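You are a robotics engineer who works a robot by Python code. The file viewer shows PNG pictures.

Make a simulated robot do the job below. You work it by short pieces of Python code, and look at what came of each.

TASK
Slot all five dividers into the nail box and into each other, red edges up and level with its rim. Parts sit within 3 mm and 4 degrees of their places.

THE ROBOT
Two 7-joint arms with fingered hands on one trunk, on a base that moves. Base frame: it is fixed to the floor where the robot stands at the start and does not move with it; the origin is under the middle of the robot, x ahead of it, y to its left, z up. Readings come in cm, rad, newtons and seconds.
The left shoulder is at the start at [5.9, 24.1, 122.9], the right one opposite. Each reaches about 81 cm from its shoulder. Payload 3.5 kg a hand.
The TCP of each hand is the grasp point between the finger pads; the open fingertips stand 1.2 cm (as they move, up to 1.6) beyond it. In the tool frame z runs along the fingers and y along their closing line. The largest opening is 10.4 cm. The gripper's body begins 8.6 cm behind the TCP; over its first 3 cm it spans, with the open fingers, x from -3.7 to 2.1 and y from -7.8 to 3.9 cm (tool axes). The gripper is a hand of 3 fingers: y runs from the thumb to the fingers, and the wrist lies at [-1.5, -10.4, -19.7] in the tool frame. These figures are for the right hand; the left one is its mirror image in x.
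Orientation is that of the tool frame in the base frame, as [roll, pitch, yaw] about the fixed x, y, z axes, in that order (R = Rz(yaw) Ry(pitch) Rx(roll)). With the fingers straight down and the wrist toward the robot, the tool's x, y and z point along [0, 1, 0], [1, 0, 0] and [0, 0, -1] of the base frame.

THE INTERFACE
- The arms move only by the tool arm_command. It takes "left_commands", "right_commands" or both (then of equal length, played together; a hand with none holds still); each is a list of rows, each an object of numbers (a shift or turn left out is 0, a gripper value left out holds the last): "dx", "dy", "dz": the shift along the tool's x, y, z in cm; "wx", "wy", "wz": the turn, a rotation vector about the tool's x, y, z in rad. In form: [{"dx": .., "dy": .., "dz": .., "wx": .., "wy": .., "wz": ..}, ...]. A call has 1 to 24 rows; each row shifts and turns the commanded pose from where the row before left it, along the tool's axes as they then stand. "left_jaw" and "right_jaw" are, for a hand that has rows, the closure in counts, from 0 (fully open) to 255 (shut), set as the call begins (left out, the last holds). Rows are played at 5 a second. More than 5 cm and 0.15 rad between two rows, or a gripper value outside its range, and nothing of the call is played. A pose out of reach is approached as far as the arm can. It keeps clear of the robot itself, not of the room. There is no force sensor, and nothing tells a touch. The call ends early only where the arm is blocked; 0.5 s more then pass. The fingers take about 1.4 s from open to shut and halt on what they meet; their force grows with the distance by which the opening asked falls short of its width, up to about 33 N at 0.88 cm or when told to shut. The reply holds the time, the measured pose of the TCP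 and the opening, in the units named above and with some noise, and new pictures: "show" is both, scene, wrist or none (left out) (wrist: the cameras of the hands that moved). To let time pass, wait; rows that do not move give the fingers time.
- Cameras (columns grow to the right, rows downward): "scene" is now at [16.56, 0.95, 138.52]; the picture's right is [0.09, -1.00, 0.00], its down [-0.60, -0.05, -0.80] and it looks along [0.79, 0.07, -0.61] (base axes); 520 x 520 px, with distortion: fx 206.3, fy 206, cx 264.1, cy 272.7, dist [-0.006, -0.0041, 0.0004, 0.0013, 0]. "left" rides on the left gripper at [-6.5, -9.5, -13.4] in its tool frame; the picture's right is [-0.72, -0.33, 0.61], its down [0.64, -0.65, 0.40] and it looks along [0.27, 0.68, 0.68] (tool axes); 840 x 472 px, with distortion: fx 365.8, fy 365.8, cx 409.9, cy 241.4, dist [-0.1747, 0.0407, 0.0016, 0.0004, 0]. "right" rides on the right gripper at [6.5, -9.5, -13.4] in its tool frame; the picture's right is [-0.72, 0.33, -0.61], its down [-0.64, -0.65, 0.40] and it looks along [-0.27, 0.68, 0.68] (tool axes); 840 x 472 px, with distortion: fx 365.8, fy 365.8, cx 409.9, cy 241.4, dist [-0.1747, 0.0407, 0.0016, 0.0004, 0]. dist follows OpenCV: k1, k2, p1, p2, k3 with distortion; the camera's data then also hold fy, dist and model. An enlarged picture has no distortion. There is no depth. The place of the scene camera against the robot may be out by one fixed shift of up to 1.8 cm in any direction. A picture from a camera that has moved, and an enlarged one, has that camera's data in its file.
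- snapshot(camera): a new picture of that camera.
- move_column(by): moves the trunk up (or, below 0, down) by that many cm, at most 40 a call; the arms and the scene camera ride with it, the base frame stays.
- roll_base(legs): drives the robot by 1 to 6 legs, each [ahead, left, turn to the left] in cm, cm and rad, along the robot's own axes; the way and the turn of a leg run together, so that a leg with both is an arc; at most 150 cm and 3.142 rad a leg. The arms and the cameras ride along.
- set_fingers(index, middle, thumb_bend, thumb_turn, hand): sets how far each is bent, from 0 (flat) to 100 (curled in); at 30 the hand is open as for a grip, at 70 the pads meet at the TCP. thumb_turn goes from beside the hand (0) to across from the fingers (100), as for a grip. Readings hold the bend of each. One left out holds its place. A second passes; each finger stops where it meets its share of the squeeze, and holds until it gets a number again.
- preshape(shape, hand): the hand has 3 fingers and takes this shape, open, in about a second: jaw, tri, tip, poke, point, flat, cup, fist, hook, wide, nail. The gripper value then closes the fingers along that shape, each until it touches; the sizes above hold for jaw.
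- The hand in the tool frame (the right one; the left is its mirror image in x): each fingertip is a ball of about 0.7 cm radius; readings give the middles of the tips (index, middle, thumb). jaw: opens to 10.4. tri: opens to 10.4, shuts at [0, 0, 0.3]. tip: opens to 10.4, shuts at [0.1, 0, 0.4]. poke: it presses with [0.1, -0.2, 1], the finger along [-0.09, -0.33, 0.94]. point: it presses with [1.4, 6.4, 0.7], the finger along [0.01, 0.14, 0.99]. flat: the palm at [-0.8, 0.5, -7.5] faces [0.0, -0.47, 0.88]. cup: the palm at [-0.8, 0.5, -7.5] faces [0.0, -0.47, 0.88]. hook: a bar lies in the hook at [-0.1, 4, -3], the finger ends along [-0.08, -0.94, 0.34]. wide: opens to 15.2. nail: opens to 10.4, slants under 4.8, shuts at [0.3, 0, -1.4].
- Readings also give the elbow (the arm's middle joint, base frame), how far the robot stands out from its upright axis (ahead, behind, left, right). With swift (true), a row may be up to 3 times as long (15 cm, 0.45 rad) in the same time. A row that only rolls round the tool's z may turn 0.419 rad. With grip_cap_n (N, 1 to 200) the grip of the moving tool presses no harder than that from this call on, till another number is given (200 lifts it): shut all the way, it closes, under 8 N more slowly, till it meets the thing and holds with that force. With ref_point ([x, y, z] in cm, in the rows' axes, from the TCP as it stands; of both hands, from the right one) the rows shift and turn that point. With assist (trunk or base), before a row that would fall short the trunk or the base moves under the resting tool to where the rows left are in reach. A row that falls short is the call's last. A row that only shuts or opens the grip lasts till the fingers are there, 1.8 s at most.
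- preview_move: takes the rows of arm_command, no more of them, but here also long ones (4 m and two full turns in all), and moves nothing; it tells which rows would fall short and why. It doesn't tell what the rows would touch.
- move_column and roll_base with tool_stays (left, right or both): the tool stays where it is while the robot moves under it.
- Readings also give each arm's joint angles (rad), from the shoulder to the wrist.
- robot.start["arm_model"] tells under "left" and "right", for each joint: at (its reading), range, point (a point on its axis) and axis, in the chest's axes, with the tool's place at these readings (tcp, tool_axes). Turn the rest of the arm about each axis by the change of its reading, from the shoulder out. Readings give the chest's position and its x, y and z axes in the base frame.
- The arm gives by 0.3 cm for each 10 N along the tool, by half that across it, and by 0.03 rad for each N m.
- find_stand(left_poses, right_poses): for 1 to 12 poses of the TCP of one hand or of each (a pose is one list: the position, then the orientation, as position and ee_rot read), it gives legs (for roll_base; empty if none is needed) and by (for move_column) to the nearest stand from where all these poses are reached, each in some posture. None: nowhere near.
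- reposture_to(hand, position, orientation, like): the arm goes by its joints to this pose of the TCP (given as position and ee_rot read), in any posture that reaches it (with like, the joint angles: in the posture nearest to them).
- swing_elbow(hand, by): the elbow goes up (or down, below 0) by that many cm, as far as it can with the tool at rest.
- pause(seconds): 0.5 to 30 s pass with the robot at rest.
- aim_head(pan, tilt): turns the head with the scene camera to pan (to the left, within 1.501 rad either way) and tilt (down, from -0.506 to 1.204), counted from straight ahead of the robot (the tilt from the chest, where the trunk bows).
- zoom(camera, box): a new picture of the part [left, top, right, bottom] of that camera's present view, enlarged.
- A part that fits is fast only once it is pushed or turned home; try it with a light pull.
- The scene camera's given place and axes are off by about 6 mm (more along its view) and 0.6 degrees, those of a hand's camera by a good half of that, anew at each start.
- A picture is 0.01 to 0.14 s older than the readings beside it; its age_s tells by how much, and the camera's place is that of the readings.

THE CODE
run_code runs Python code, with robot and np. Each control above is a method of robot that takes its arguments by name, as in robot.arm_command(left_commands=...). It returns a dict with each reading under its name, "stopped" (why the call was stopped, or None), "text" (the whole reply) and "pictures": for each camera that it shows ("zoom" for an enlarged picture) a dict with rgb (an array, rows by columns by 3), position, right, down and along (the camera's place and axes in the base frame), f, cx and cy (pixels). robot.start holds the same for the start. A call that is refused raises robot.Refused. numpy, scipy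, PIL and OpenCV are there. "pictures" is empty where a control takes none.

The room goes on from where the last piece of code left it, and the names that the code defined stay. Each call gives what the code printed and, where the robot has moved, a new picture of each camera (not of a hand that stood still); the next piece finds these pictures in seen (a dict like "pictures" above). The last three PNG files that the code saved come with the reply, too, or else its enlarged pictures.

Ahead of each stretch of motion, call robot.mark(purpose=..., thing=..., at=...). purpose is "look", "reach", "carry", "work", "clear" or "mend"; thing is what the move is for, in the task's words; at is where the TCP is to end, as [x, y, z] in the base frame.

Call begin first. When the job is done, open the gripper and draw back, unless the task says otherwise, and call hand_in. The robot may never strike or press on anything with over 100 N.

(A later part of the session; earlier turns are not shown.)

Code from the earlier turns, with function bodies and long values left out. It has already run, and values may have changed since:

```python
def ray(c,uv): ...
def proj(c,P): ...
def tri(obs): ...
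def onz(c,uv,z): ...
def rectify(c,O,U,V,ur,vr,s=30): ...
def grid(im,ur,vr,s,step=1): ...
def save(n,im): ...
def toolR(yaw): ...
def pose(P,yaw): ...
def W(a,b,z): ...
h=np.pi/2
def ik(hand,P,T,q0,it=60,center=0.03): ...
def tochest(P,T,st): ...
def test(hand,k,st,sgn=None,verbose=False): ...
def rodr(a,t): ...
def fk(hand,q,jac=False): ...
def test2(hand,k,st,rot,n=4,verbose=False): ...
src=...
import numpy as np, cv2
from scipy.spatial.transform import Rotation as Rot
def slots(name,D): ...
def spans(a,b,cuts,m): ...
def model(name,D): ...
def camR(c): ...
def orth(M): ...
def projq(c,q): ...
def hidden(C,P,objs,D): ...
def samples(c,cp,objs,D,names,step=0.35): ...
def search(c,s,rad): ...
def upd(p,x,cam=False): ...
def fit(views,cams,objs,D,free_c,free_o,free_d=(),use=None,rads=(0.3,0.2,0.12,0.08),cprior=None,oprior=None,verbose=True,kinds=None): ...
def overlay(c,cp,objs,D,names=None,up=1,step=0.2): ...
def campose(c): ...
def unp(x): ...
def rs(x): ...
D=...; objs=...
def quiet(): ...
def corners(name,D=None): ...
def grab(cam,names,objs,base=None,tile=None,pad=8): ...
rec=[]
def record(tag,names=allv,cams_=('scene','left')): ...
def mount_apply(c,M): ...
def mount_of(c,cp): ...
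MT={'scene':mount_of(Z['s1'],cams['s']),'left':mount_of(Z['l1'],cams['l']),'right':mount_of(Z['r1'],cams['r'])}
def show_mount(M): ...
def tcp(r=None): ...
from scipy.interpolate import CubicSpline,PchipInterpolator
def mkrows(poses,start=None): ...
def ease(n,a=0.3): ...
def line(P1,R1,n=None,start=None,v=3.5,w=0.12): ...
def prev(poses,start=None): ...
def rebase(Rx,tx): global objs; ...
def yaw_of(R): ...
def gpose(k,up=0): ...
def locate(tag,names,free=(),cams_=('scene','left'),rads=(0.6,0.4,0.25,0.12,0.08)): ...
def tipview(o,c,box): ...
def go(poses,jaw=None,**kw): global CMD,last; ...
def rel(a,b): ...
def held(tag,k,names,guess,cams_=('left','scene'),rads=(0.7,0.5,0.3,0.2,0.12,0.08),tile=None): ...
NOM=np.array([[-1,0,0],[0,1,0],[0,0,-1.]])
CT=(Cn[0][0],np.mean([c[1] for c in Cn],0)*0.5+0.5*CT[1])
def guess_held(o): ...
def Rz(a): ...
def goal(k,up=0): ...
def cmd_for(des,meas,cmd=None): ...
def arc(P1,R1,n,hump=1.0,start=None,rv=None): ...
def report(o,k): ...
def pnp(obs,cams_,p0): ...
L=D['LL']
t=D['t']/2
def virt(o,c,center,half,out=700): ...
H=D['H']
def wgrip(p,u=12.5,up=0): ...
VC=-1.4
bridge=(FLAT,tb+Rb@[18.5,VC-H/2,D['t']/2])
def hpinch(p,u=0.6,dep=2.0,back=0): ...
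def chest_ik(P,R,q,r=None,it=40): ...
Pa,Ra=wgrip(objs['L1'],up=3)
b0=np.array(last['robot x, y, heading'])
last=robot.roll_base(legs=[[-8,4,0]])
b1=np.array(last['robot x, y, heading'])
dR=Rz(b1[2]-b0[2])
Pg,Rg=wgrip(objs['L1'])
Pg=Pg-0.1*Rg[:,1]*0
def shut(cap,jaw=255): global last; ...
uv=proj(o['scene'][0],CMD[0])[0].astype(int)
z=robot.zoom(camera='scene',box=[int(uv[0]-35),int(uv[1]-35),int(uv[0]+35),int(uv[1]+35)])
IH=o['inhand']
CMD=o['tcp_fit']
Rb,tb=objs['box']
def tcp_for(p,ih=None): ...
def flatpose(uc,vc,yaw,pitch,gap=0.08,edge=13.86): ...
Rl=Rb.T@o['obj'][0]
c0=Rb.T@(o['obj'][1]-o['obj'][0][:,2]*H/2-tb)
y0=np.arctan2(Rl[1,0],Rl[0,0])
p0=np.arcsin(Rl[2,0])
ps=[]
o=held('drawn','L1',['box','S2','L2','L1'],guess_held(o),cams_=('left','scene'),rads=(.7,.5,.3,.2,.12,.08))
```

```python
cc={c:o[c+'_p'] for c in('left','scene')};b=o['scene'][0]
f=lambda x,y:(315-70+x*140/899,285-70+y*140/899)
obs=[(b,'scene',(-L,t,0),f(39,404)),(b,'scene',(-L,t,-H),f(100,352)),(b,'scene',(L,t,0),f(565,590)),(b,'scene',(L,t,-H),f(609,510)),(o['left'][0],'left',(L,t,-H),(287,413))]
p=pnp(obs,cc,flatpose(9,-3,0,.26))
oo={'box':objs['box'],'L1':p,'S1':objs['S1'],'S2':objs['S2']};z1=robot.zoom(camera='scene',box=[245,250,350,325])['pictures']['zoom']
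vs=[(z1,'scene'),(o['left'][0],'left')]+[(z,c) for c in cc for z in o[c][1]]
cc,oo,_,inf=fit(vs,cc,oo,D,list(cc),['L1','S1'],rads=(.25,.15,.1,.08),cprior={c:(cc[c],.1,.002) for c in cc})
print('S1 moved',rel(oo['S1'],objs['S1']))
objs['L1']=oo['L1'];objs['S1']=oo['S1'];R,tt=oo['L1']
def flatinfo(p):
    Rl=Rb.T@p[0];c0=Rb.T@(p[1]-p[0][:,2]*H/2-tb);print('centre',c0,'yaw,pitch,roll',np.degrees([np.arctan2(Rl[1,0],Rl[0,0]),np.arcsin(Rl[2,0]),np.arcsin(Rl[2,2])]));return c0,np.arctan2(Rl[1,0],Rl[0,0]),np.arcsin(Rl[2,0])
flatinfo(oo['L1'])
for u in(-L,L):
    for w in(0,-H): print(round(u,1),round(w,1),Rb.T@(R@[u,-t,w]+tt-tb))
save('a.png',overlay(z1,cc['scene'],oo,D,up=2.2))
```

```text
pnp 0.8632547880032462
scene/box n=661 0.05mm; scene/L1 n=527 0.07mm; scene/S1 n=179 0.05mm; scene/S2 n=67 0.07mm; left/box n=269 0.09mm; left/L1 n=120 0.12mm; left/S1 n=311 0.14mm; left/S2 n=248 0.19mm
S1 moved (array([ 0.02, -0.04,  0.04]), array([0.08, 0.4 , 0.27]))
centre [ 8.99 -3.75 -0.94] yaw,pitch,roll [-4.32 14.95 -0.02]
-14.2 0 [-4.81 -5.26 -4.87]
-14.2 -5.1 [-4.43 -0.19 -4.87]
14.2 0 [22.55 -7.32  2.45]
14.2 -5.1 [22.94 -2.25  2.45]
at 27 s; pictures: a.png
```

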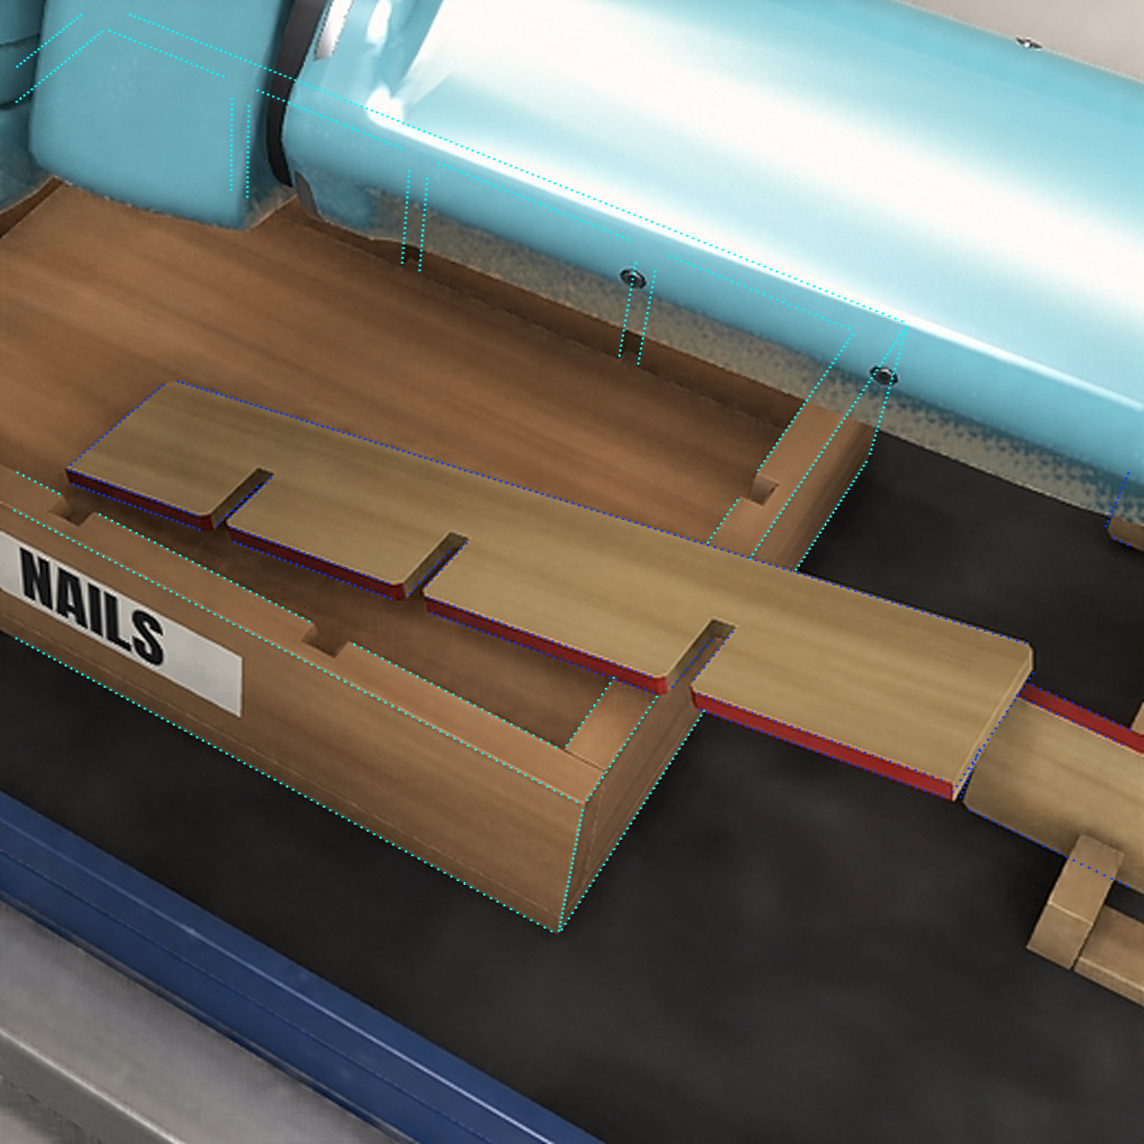

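```python
def Rx_(a): return Rot.from_euler('x',a).as_matrix()
def hp(p,u,dep,back=0,tilt=0):
    P,R=hpinch(p,u,dep,0);R2=R@Rx_(-tilt);return P-back*R2[:,2],R2
def spline(way,R1,rv=None,start=None,n=None,v=3.6,w=0.145,a=0.25,rs=(0,1)):
    P,R=start or CMD;pts=np.array([P]+list(way));d=np.r_[0,np.cumsum(np.linalg.norm(np.diff(pts,axis=0),axis=1))]
    f=PchipInterpolator(d/d[-1],pts,axis=0);rv=Rot.from_matrix(R1@R.T).as_rotvec() if rv is None else rv
    n=n or int(np.ceil(max(d[-1]/v,np.linalg.norm(rv)/w/(rs[1]-rs[0]))/(1-a)))
    return [(f(s),Rot.from_rotvec(rv*np.clip((s-rs[0])/(rs[1]-rs[0]),0,1)).as_matrix()@R) for s in np.clip(ease(n,a),0,1)]
def BX(u,v,w): return tb+Rb@np.array([u,v,w])
Pp,Rp_=hp(objs['L1'],10.8,1.7,back=4.5,tilt=np.radians(5));print(Rb.T@(Pp-tb),Rb.T@Rp_)
rv=Rot.from_matrix(Rp_@CMD[1].T).as_rotvec()
if rv[2]>0: rv=rv*(1-2*np.pi/np.linalg.norm(rv))
print(np.degrees(np.linalg.norm(rv)))
ps=spline([BX(30,-3,5.5),BX(26,-10,7.5),BX(21.5,-12,5),Pp],Rp_,rv,a=0.1,rs=(0.03,0.97),w=.149);print(len(ps))
HANDPTS=np.array([[x,y,z] for x in(-2.4,2.8) for y,z in[(4.4,-5),(4.4,-10),(-6,-9)]]+[[x,y,1.1] for x in(-1.3,1.8) for y in(-3,3)]+[[-6.5+i,-9.5+j,-13.4+k] for i in(-2.5,2.5) for j in(-2.5,2.5) for k in(-2.5,1.5)])
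q=last['left_joint angles']
for P,R in ps[::3]+[ps[-1]]:
    q,e,m,pt=chest_ik(P,R,q);hpts=(HANDPTS@R.T+P-tb)@Rb;i=hpts[:,2].argmin();print(Rb.T@(P-tb),'low',hpts[i],q,round(e,2),round(m,2))
prev(ps[1::2]+[ps[-1]],CMD)
```

```text
[18.89 -9.84  2.22] [[ 0.96  0.25  0.1 ]
 [-0.07 -0.11  0.99]
 [ 0.26 -0.96 -0.08]]
175.73971459819487
25
[30.84 -1.25  1.85] low [29.13 -4.26  0.63] [ 1.26  0.54 -1.43  1.82  0.62 -1.48  1.51] 0.0 0.52
[30.39 -2.22  4.51] low [30.84 -5.37  3.16] [ 1.45  0.53 -1.58  1.87  0.72 -1.5   1.34] 0.0 0.5
[29.53 -3.97  6.05] low [31.67 -1.8   4.43] [ 1.58  0.49 -1.72  1.96  0.74 -1.54  1.06] 0.0 0.47
[28.16 -6.76  6.99] low [30.34 -5.16  4.85] [ 1.67  0.46 -1.84  2.1   0.73 -1.59  0.82] 0.0 0.41
[26.5  -9.43  7.47] low [28.41 -8.35  4.81] [ 1.73  0.44 -1.95  2.26  0.67 -1.64  0.57] 0.0 0.25
[ 24.42 -11.17   6.95] low [ 25.78 -10.43   3.87] [ 1.67  0.48 -2.01  2.4   0.52 -1.71  0.23] 0.0 0.11
[ 21.8  -12.04   5.23] low [ 24.19 -17.5    1.41] [ 1.25  0.7  -1.8   2.5   0.16 -1.76 -0.49] 0.0 0.01
[ 19.86 -11.11   3.46] low [ 19.28 -16.6   -0.98] [ 0.61  0.87 -1.25  2.51 -0.06 -1.55 -1.33] 0.0 0.0
[18.89 -9.84  2.22] low [ 17.19 -15.09  -2.21] [ 0.54  0.95 -1.18  2.47 -0.04 -1.4  -1.51] 0.0 0.05
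[18.89 -9.84  2.22] low [ 17.19 -15.09  -2.21] [ 0.52  0.94 -1.16  2.47 -0.04 -1.4  -1.52] 0.0 0.05
every row is in reach
left fingertips at the last pose, as now bent (base frame): [[58.4, 2.9, 103.8], [58.5, 1.3, 104.5], [58.4, 2.6, 105.0]]
at 27 s; pictures: scene
```

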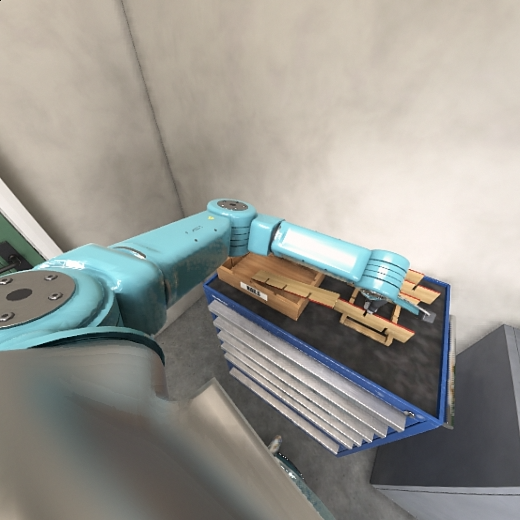

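```python
CMD=o['tcp_fit']
Pp,Rp_=hp(objs['L1'],10.8,1.7,back=4.2,tilt=np.radians(5))
ps=spline([BX(30.3,-2.2,5.0),BX(26.5,-8.5,7.5),BX(21.5,-10.8,5),Pp],Rp_,rv,a=0.12,n=24)
robot.mark(purpose='mend',thing='fallen long divider',at=[float(x) for x in hp(objs['L1'],10.6,1.7)[0]])
go(ps,jaw=178);print(last['left_fingertips'])
o=held('front','L1',['box','S1','S2','L2','L1'],objs['L1'],cams_=('left','scene'),rads=(.4,.3,.2,.12,.08))
print(rel(o['obj'],objs['L1']),'tcp fit - cmd',o['tcp_fit'][0]-CMD[0],np.degrees(Rot.from_matrix(o['tcp_fit'][1]@CMD[1].T).as_rotvec()))
save('a.png',overlay(o['left'][0],o['left_p'],o['oo'],D,up=1.8));save('b.png',robot.zoom(camera='scene',box=[250,250,360,360])['pictures']['zoom']['rgb'])
```

```text
t 32.6 stopped None pos [ 58.22   2.54 104.51] err [-0.05  0.06 -0.03] [-0.25  0.25  0.21] grip 2.92 q [1.56, 0.824, -2.306, 2.449, 0.028, -1.384, -0.81] chest [18.89, -18.62, 133.28]
[[-0.63, 2.21, 0.39], [1.1, 2.36, 0.39], [-0.02, -2.25, 0.32]]
left/box n=492 0.06mm; left/L1 n=206 0.05mm; left/S1 n=57 0.10mm; left/S2 n=189 0.25mm; left/L2 n=311 0.19mm; scene/box n=406 0.10mm; scene/L1 n=170 0.24mm; scene/S1 n=174 0.05mm; scene/S2 n=184 0.06mm; scene/L2 n=206 0.05mm
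  left (array([ 0.12,  0.1 , -0.13]), array([-0.09, -0.06,  0.  ]))
  scene (array([-0.13, -0.96, -0.23]), array([0.  , 0.42, 0.3 ]))
  in hand [-10.46  -0.39   2.49] [  0.15  -1.04 179.78] sd [0.03 0.02 0.03 0.1  0.11 0.15] tcp fit [ 58.25   2.6  104.56]
(array([ 0.22,  0.54, -0.01]), array([-5.86,  0.01, -0.01])) tcp fit - cmd [-0.02  0.12  0.02] [-0.14 -0.05  0.11]
at 33 s; pictures: scene, left, a.png, b.png
```

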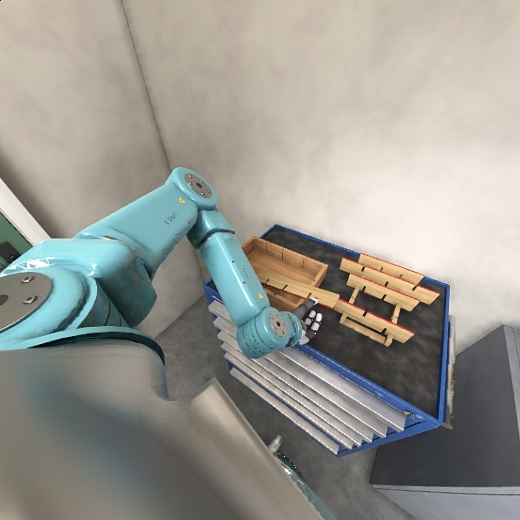

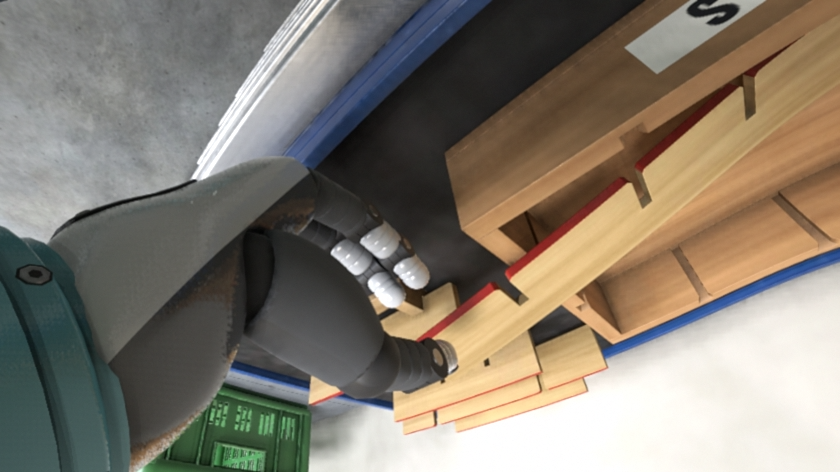

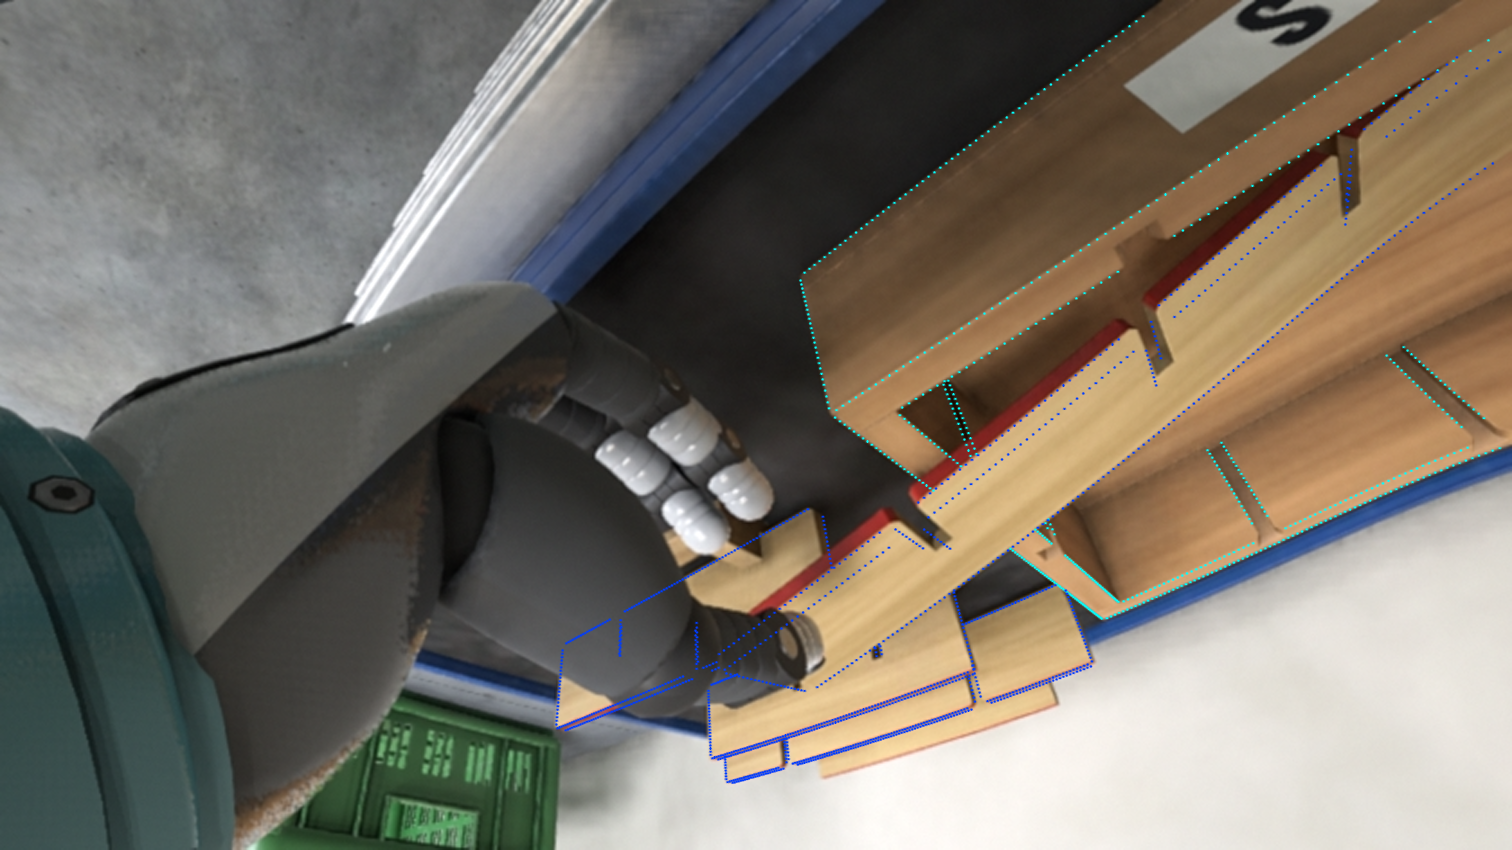

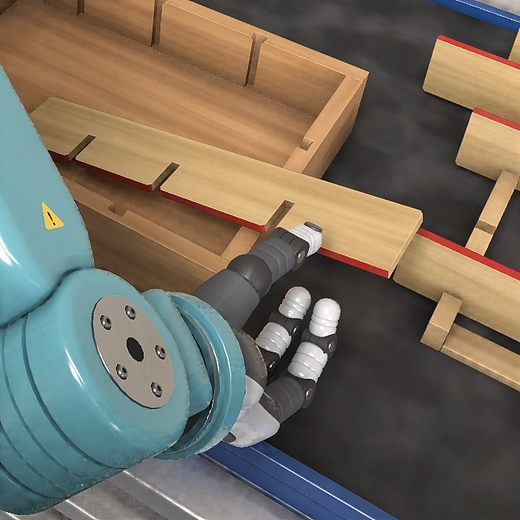

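```python
src=src.replace("kind=np.array([E[i][4] for i in ii])",
"""kind=np.array([E[i][4] for i in ii])
        N1=np.array([e[2] for e in E],float)[ii];N2=np.array([e[3] for e in E],float)[ii]
        vv=o-(P0[ii]+(P1-P0)[ii]*ff[:,None]);f1=(vv*N1).sum(1)>(vv*N2).sum(1)
        inw=np.where(((kind=='r')|f1)[:,None],-N2,-N1)@R.T
        du=projq(c,(P+.05*inw-C)@Rc.T)-uv;sg=np.sign(du[:,0]*-tt[:,1]+du[:,1]*tt[:,0]);tt=tt*np.where(sg==0,1,sg)[:,None]
        ok&=~((kind=='r')&((vv*N1).sum(1)<0.06*np.linalg.norm(vv,axis=1)))""")
src=src.replace("gr=np.abs(red[:,2:]-red[:,:-2])","gr=red[:,2:]-red[:,:-2]")
src=src.replace("np.where(gr>0.25*gr.max(1,keepdims=True),g,0.3*g)","np.where(gr>np.maximum(0.25*gr.max(1,keepdims=True),1.0),g,0.0*g)")
src=src.replace("    ok&=wood(lo)|wood(hi)\n","    ok&=np.where(s['sil'],wood(hi),wood(lo)|wood(hi))\n")
open('efit.py','w').write(src);exec(src)
def held(tag,k,names,guess,cams_=('left','scene'),rads=(0.7,0.5,0.3,0.2,0.12,0.08),tile=None,inhand=True,pics=None):
    oo={n:objs[n] for n in names};oo[k]=guess;o={'tag':tag,'tcp':tcp(),'cmd':CMD,'last':last};views=[];cc={};cp={}
    st=[n for n in names if n!=k]
    for c in cams_:
        b,zs=pics[c] if pics else grab(c,list(oo),oo,tile=tile if c=='left' else None);o[c]=(b,zs);p0=mount_apply(b,MT[c]);cp[c]=(p0,.3,.006)
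        c1,_,_,_=fit([(z,c) for z in zs],{c:p0},oo,D,[c],[],use=st,rads=(0.5,0.3,0.15),cprior={c:cp[c]},verbose=False)
        cc[c]=c1[c];views+=[(z,c) for z in zs]
    if inhand:
        g=mount_apply(o['left'][0],MT['left']);f=cc['left'];dR=f[0].T@g[0]
        oo[k]=(dR@guess[0],dR@(guess[1]-g[1])+f[1])
    _,oo,_,_=fit(views,cc,oo,D,[],[k],use=[k],rads=rads[:-2],verbose=False)
    cc,oo,_,inf=fit(views,cc,oo,D,list(cams_),[k],rads=rads[-2:],cprior=cp)
    for c in cams_: o[c+'_p']=cc[c];print(' ',c,show_mount(mount_of(o[c][0],cc[c])))
    o['obj']=oo[k];o['oo']=oo;o['info']=inf;rec.append(o)
    Rc,pc=cc['left'];o['incam']=(Rc@oo[k][0],Rc@(oo[k][1]-pc))
    Rt=Rc.T@CT[0].T;pt=pc-Rt@CT[1];o['tcp_fit']=(pt,Rt);o['inhand']=(Rt.T@oo[k][0],Rt.T@(oo[k][1]-pt))
    N=NOM if o['inhand'][0][0,0]<0 else NOM@Rz(np.pi)
    print('  in hand',o['inhand'][1],'rot about tool axes',np.degrees(Rot.from_matrix(o['inhand'][0]@N.T).as_rotvec()),'sd',inf['sd'][-6:]*[1,1,1,5.7,5.7,5.7])
    if CMD is not None: print('  tcp fit - cmd',pt-CMD[0],np.degrees(Rot.from_matrix(Rt@CMD[1].T).as_rotvec()))
    return o
MT['scene']=mount_of(o['scene'][0],o['scene_p'])
o=held('front','L1',['box','S1','S2','L2','L1'],objs['L1'],rads=(.4,.3,.2,.12,.08),inhand=False,pics=o)
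print(rel(o['obj'],objs['L1']));flatinfo(o['obj'])
save('a.png',overlay(o['left'][0],o['left_p'],o['oo'],D,up=1.8))
```

```text
left/box n=489 0.06mm; left/L1 n=307 0.07mm; left/S1 n=57 0.10mm; left/S2 n=190 0.24mm; left/L2 n=310 0.19mm; scene/box n=402 0.09mm; scene/L1 n=224 0.19mm; scene/S1 n=176 0.06mm; scene/S2 n=184 0.06mm; scene/L2 n=205 0.05mm
  left (array([ 0.12,  0.1 , -0.13]), array([-0.09, -0.06,  0.  ]))
  scene (array([-0.12, -0.94, -0.23]), array([-0.01,  0.43,  0.31]))
  in hand [-10.7    0.19   2.55] rot about tool axes [5.87 0.15 0.19] sd [0.02 0.01 0.02 0.07 0.08 0.11]
  tcp fit - cmd [-0.02  0.12  0.03] [-0.15 -0.05  0.11]
(array([-0.01, -0.04, -0.01]), array([ 0.68, -0.03,  0.02]))
centre [ 8.98 -3.74 -0.95] yaw,pitch,roll [-4.35 14.97 -0.68]
at 33 s; pictures: a.png
```

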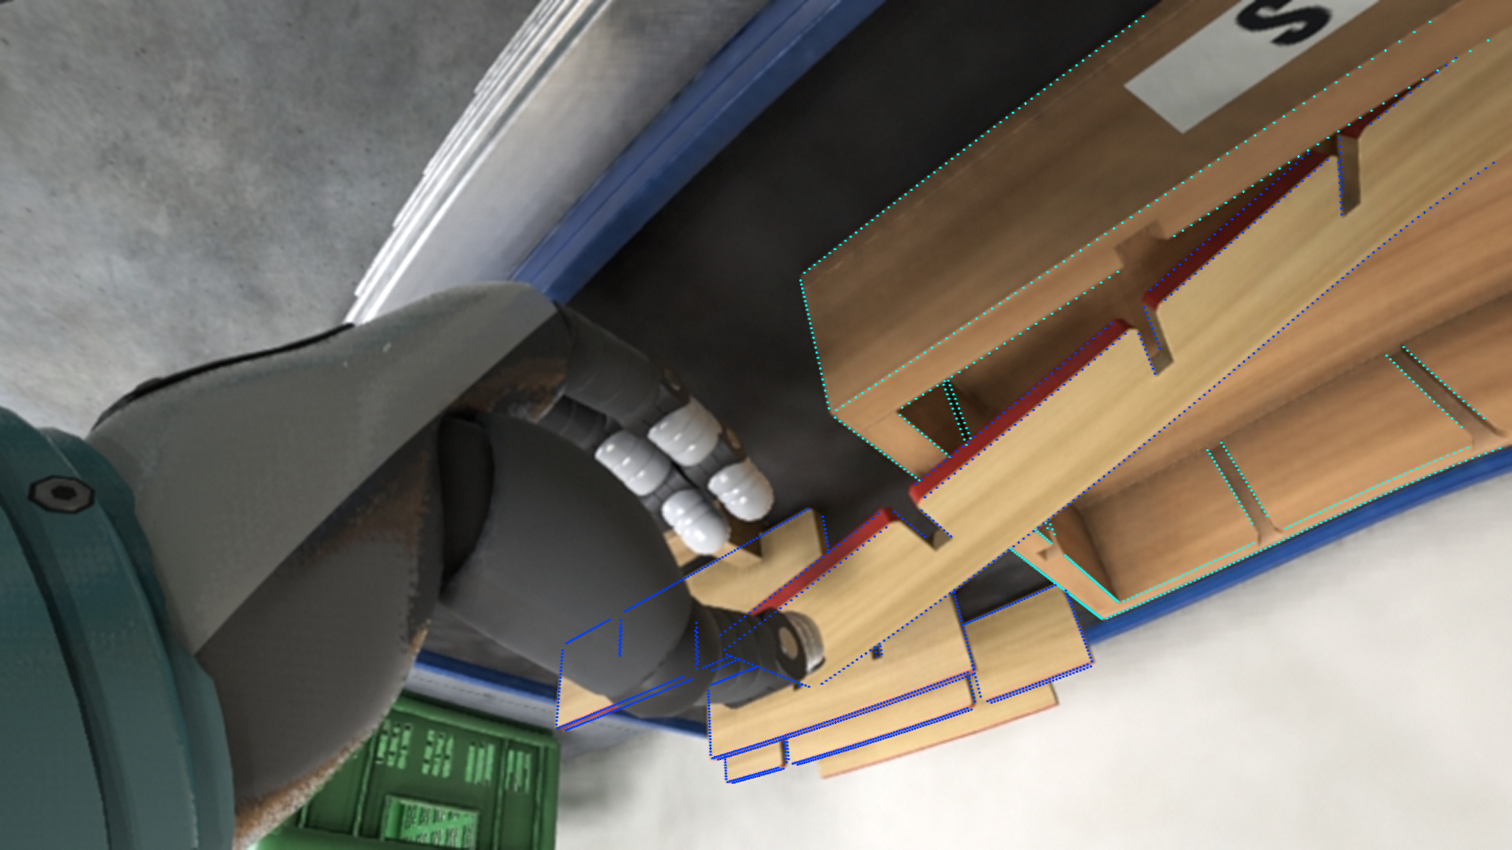

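```python
CMD=o['tcp_fit']
Pg,Rg=hp(objs['L1'],10.4,1.8,tilt=np.radians(5));Pg=Pg+0.08*Rg[:,1]
go(line(Pg,Rg,n=4,start=CMD))
shut(7)
o=held('pinchEnd','L1',['box','S1','S2','L2','L1'],objs['L1'],rads=(.5,.3,.2,.12,.08),inhand=False)
print(rel(o['obj'],objs['L1']));flatinfo(o['obj'])
uv=proj(o['scene'][0],CMD[0])[0].astype(int);z=robot.zoom(camera='scene',box=[int(uv[0]-35),int(uv[1]-35),int(uv[0]+35),int(uv[1]+35)])
save('a.png',overlay(o['left'][0],o['left_p'],o['oo'],D,up=1.8));save('b.png',z['pictures']['zoom']['rgb'])
```

```text
t 33.8 stopped None pos [ 62.45   3.35 103.72] err [-0.02  0.01 -0.29] [-0.    0.15 -0.07] grip 2.92 q [1.494, 0.883, -2.154, 2.32, 0.08, -1.246, -0.948] chest [18.91, -18.68, 132.9]
t 35.3 grip 0.0 [[-0.57, 0.91, 0.39], [1.12, 0.9, 0.48], [0.06, -0.77, 0.46]] [69.0, 68.0, 70.0, 100.0]
left/box n=414 0.06mm; left/L1 n=259 0.07mm; left/S1 n=77 0.08mm; left/S2 n=195 0.26mm; left/L2 n=298 0.22mm; scene/box n=340 0.13mm; scene/L1 n=172 0.12mm; scene/S1 n=176 0.05mm; scene/S2 n=183 0.06mm; scene/L2 n=206 0.06mm
  left (array([ 0.06,  0.09, -0.14]), array([-0.11, -0.  ,  0.03]))
  scene (array([-0.12, -0.96, -0.21]), array([0.  , 0.42, 0.31]))
  in hand [-10.35   0.07  -1.74] rot about tool axes [ 5.26 -0.3   0.3 ] sd [0.02 0.01 0.02 0.08 0.1  0.1 ]
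  tcp fit - cmd [-0.08  0.04  0.01] [ 0.06 -0.11  0.08]
(array([0.  , 0.02, 0.03]), array([ 0.39,  0.34, -0.35]))
centre [ 8.97 -3.78 -0.9 ] yaw,pitch,roll [-3.97 14.59 -0.31]
at 35 s; pictures: scene, left, a.png, b.png
```

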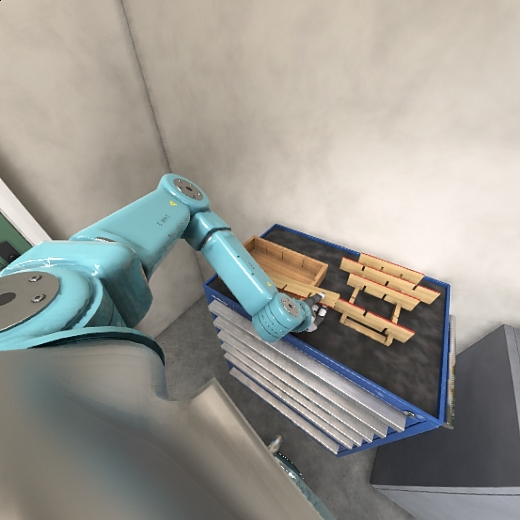

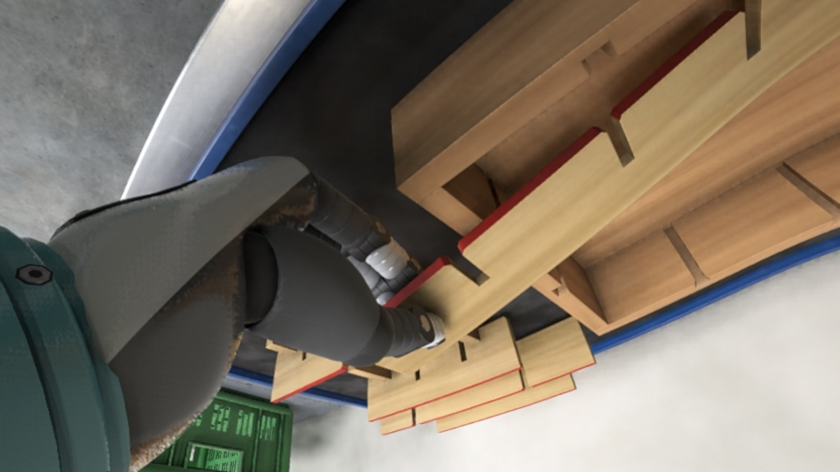

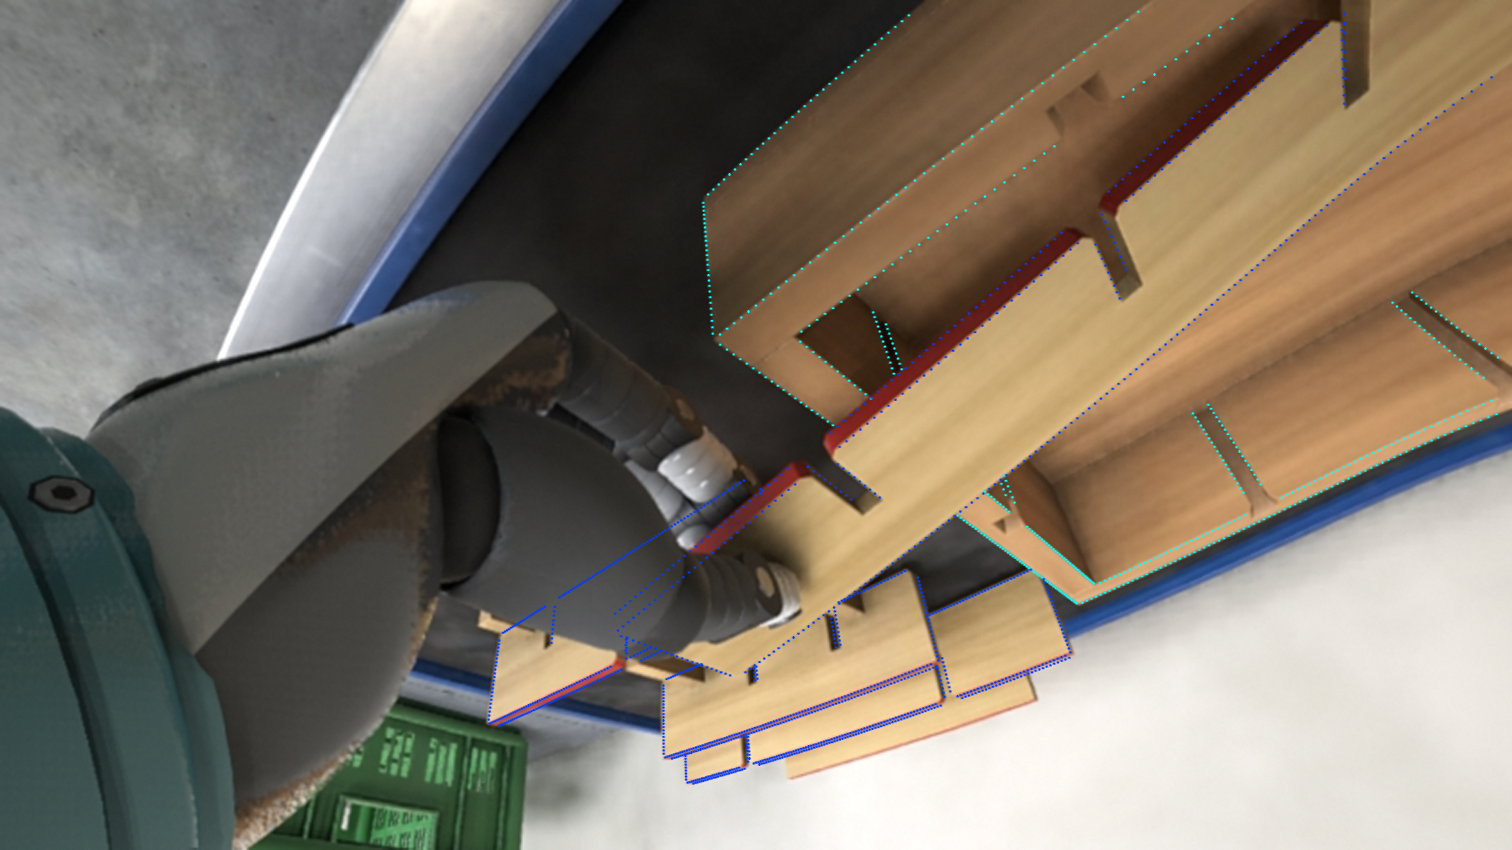

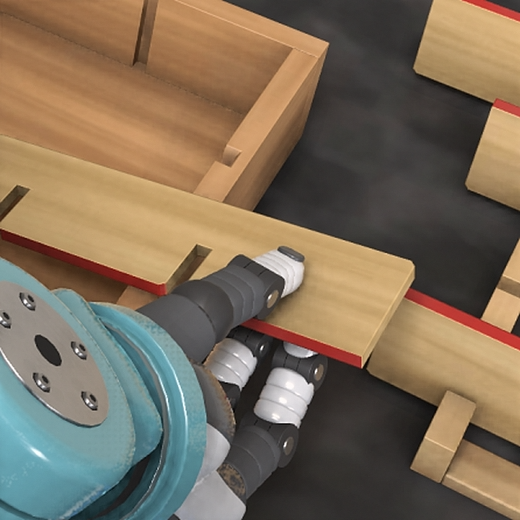

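```python
IH=o['inhand'];CMD=o['tcp_fit'];o_pin=o
def floorpose(uL,vc,yaw,gap,roll=0):
    ph=np.arctan2(4.87+gap,13.86-uL);R=Rz(yaw)@Rot.from_euler('y',-ph).as_matrix()@Rx_(h+roll)
    c=np.array([uL,0,-4.87])+L*R[:,0]+t*R[:,1];c[1]=vc
    return Rb@R,tb+Rb@(c+R[:,2]*H/2)
print(rel(floorpose(-4.62,-3.78,np.radians(-4),0),o['obj']))
def ph1(s): return floorpose(-4.62+7.8*s,-3.78+1.78*s,np.radians(-4)*(1-s),0.35*min(1,s/0.08))
ps=[tcp_for(ph1(0.4*s)) for s in ease(6)]
go(ps);print(last['left_fingertips'])
o=held('drag1','L1',['box','S1','S2','L2','L1'],guess_held(o),rads=(.7,.5,.3,.2,.12,.08))
print(rel(o['obj'],ph1(.4)));flatinfo(o['obj'])
save('a.png',overlay(o['left'][0],o['left_p'],o['oo'],D,up=1.8))
```

```text
(array([ 0.02, -0.07,  0.  ]), array([-0.33, -0.03,  0.17]))
t 36.8 stopped None pos [ 63.99   0.77 105.36] err [ 0.06 -0.19 -0.25] [0.04 0.32 0.09] grip 0.01 q [1.503, 0.813, -2.075, 2.29, 0.159, -1.262, -0.904] chest [18.92, -18.68, 132.9]
[[-0.57, 0.91, 0.39], [1.19, 0.98, 0.37], [0.0, -0.59, 0.33]]
left/box n=313 0.06mm; left/L1 n=240 0.08mm; left/S1 n=41 0.06mm; left/S2 n=157 0.26mm; left/L2 n=263 0.19mm; scene/box n=380 0.09mm; scene/L1 n=122 0.09mm; scene/S1 n=150 0.05mm; scene/S2 n=183 0.06mm; scene/L2 n=206 0.06mm
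  left (array([ 0.07,  0.17, -0.22]), array([-0.03, -0.05, -0.05]))
  scene (array([-0.11, -0.95, -0.21]), array([-0.  ,  0.44,  0.31]))
  in hand [-10.38   0.12  -1.68] rot about tool axes [3.79 0.07 0.22] sd [0.02 0.01 0.02 0.08 0.1  0.11]
  tcp fit - cmd [ 0.06 -0.08 -0.05] [ 0.24 -0.01  0.12]
(array([ 0.04, -0.09, -0.09]), array([-1.38, -0.26, -0.14]))
centre [11.95 -2.99 -0.16] yaw,pitch,roll [-2.68 18.63  1.22]
at 37 s; pictures: scene, left, a.png
```

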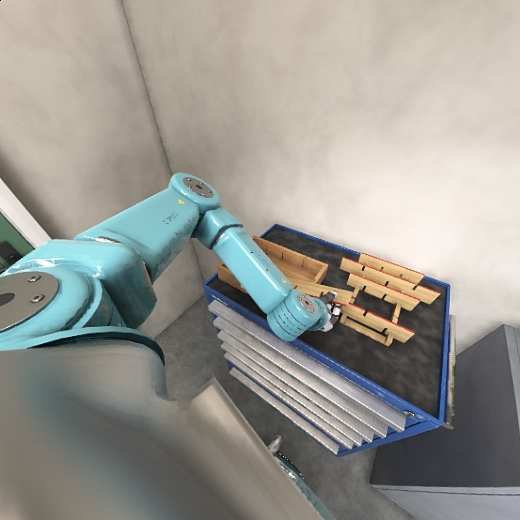

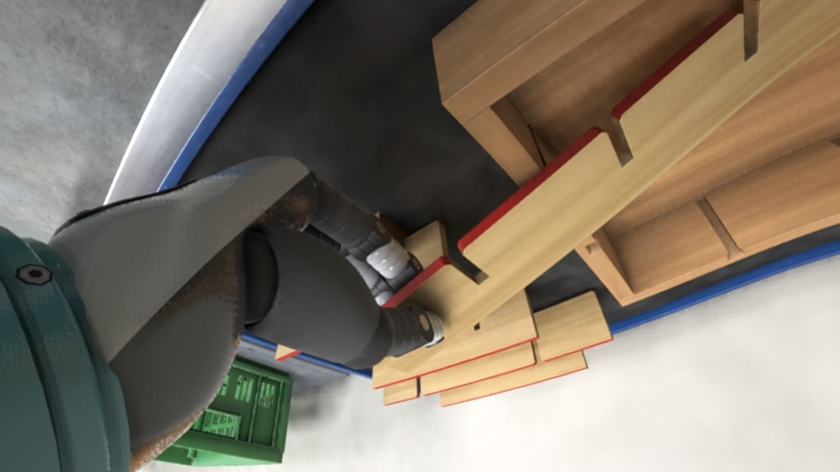

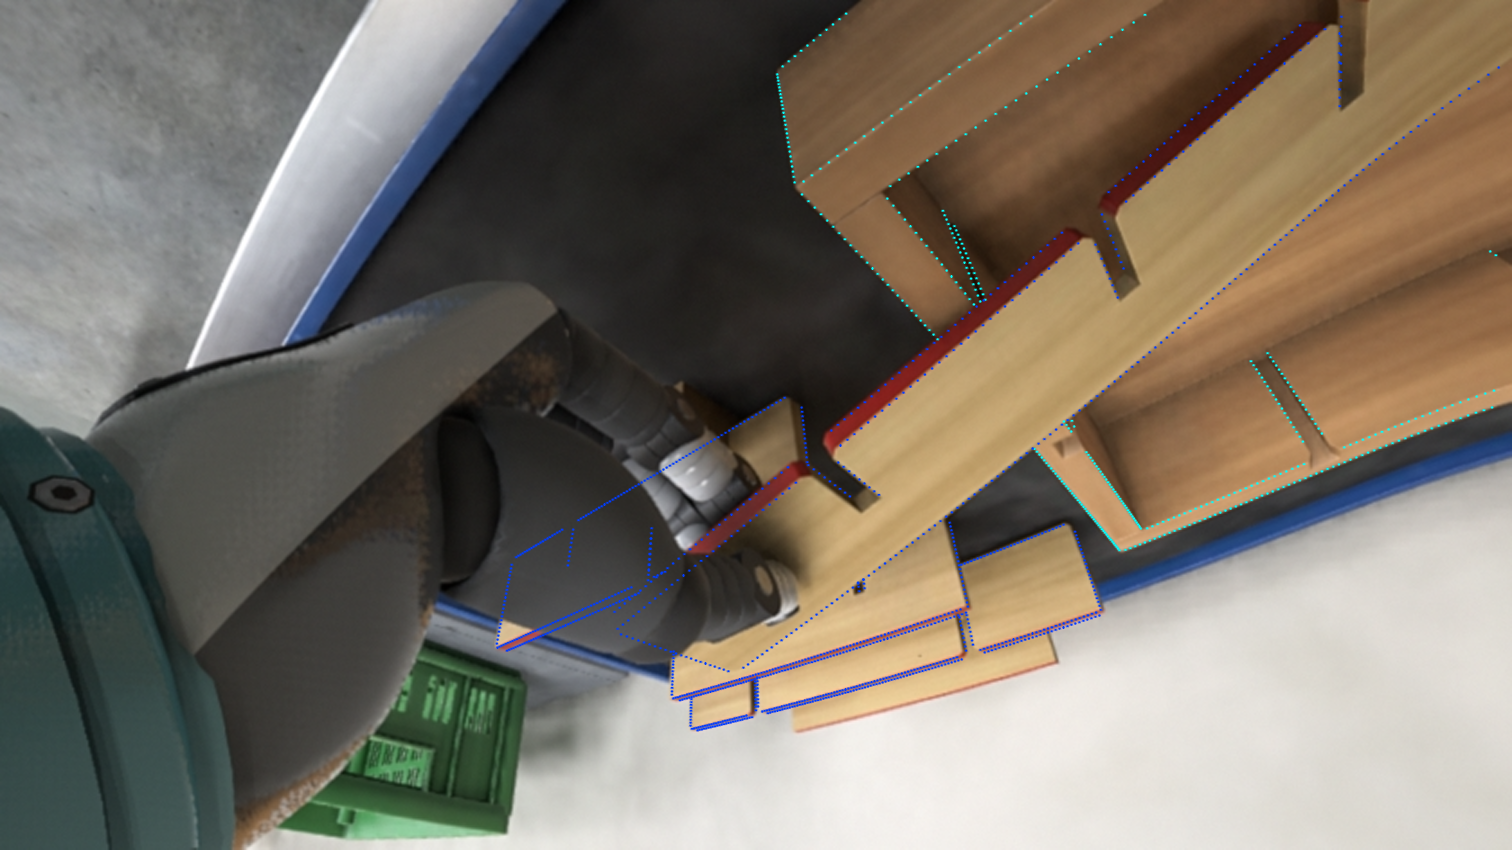

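```python
IH=o['inhand'];CMD=o['tcp_fit']
e=ph1(1);c1,y1,p1=flatinfo(e)
def ph2(s):
    ph=p1+(np.radians(0)-p1)*s;return flatpose(c1[0]+(18.7-c1[0])*s,-2.0,0,ph,gap=0.35*max(0,1-s/0.15)-0.1*s)
print(rel(ph2(0),e))
ps=[tcp_for(ph1(0.4+0.6*s)) for s in ease(8)]+[tcp_for(ph2(s)) for s in ease(14)]
q=last['left_joint angles']
for P,R in ps[::3]+[ps[-1]]:
    q,e_,m,pt=chest_ik(P,R,q);hpts=(HANDPTS[:6]@R.T+P-tb)@Rb;i=hpts[:,2].argmin();print(Rb.T@(P-tb),'low',hpts[i],q,round(e_,2),round(m,2))
go(ps);print(last['left_fingertips'])
o=held('drag2','L1',['box','S2','L2','S3','L1'],guess_held(o),rads=(.7,.5,.3,.2,.12,.08))
flatinfo(o['obj'])
save('a.png',overlay(o['left'][0],o['left_p'],o['oo'],D,up=1.8));save('b.png',robot.zoom(camera='scene',box=[270,240,400,370])['pictures']['zoom']['rgb'])
```

```text
centre [15.82 -2.    1.62] yaw,pitch,roll [ 0.   26.05  0.  ]
(array([0.02, 0.04, 0.  ]), array([ 0., -0.,  0.]))
[21.76 -4.27  3.42] low [20.62 -9.51 -1.2 ] [ 0.83  0.87 -1.33  2.3   0.08 -1.34 -1.37] 0.0 0.22
[23.51 -3.58  4.58] low [22.7  -8.85 -0.09] [ 0.8   0.8  -1.24  2.27  0.09 -1.37 -1.39] 0.0 0.24
[25.01 -2.9   6.07] low [24.63 -8.18  1.38] [ 0.84  0.76 -1.23  2.26  0.12 -1.38 -1.35] 0.0 0.25
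[25.36 -2.85  5.92] low [24.9  -8.13  1.23] [ 0.86  0.74 -1.25  2.25  0.12 -1.4  -1.35] 0.0 0.27
[26.5  -2.85  4.5 ] low [25.53 -8.13 -0.11] [ 0.9   0.66 -1.33  2.18  0.11 -1.48 -1.39] 0.0 0.33
[27.75 -2.85  2.81] low [26.14 -8.13 -1.62] [ 0.97  0.57 -1.44  2.09  0.11 -1.57 -1.41] 0.0 0.42
[28.74 -2.85  0.97] low [26.57 -8.13 -3.21] [ 1.05  0.49 -1.57  1.99  0.15 -1.63 -1.4 ] 0.0 0.38
[29.07 -2.85  0.22] low [26.7  -8.13 -3.85] [ 1.1   0.45 -1.64  1.95  0.18 -1.64 -1.37] 0.0 0.36
[29.07 -2.85  0.22] low [26.7  -8.13 -3.85] [ 1.11  0.45 -1.66  1.95  0.18 -1.64 -1.37] 0.0 0.37
t 41.5 stopped None pos [ 66.89  -6.06 102.43] err [-0.08 -0.05 -0.14] [-0.05  0.31 -0.15] grip 0.0 q [1.463, 0.351, -2.058, 1.941, 0.419, -1.525, -1.018] chest [18.93, -18.68, 132.88]
[[-0.47, 0.79, 0.42], [1.21, 0.85, 0.4], [-0.01, -0.74, 0.33]]
left/box n=231 0.12mm; left/L1 n=306 0.05mm; left/S2 n=297 0.22mm; left/L2 n=353 0.19mm; left/S3 n=224 0.22mm; scene/box n=268 0.08mm; scene/L1 n=74 0.10mm; scene/S2 n=183 0.07mm; scene/L2 n=206 0.04mm; scene/S3 n=145 0.12mm
  left (array([ 0.14,  0.09, -0.24]), array([-0.09, -0.09, -0.11]))
  scene (array([-0.15, -0.89, -0.2 ]), array([-0.06,  0.4 ,  0.32]))
  in hand [-10.36  -0.02  -1.63] rot about tool axes [3.55 0.4  0.65] sd [0.02 0.02 0.02 0.08 0.09 0.1 ]
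  tcp fit - cmd [-0.06  0.02 -0.01] [ 0.11  0.09 -0.12]
centre [18.7  -1.98  0.31] yaw,pitch,roll [-0.47 -0.55  0.31]
at 42 s; pictures: scene, left, a.png, b.png
```

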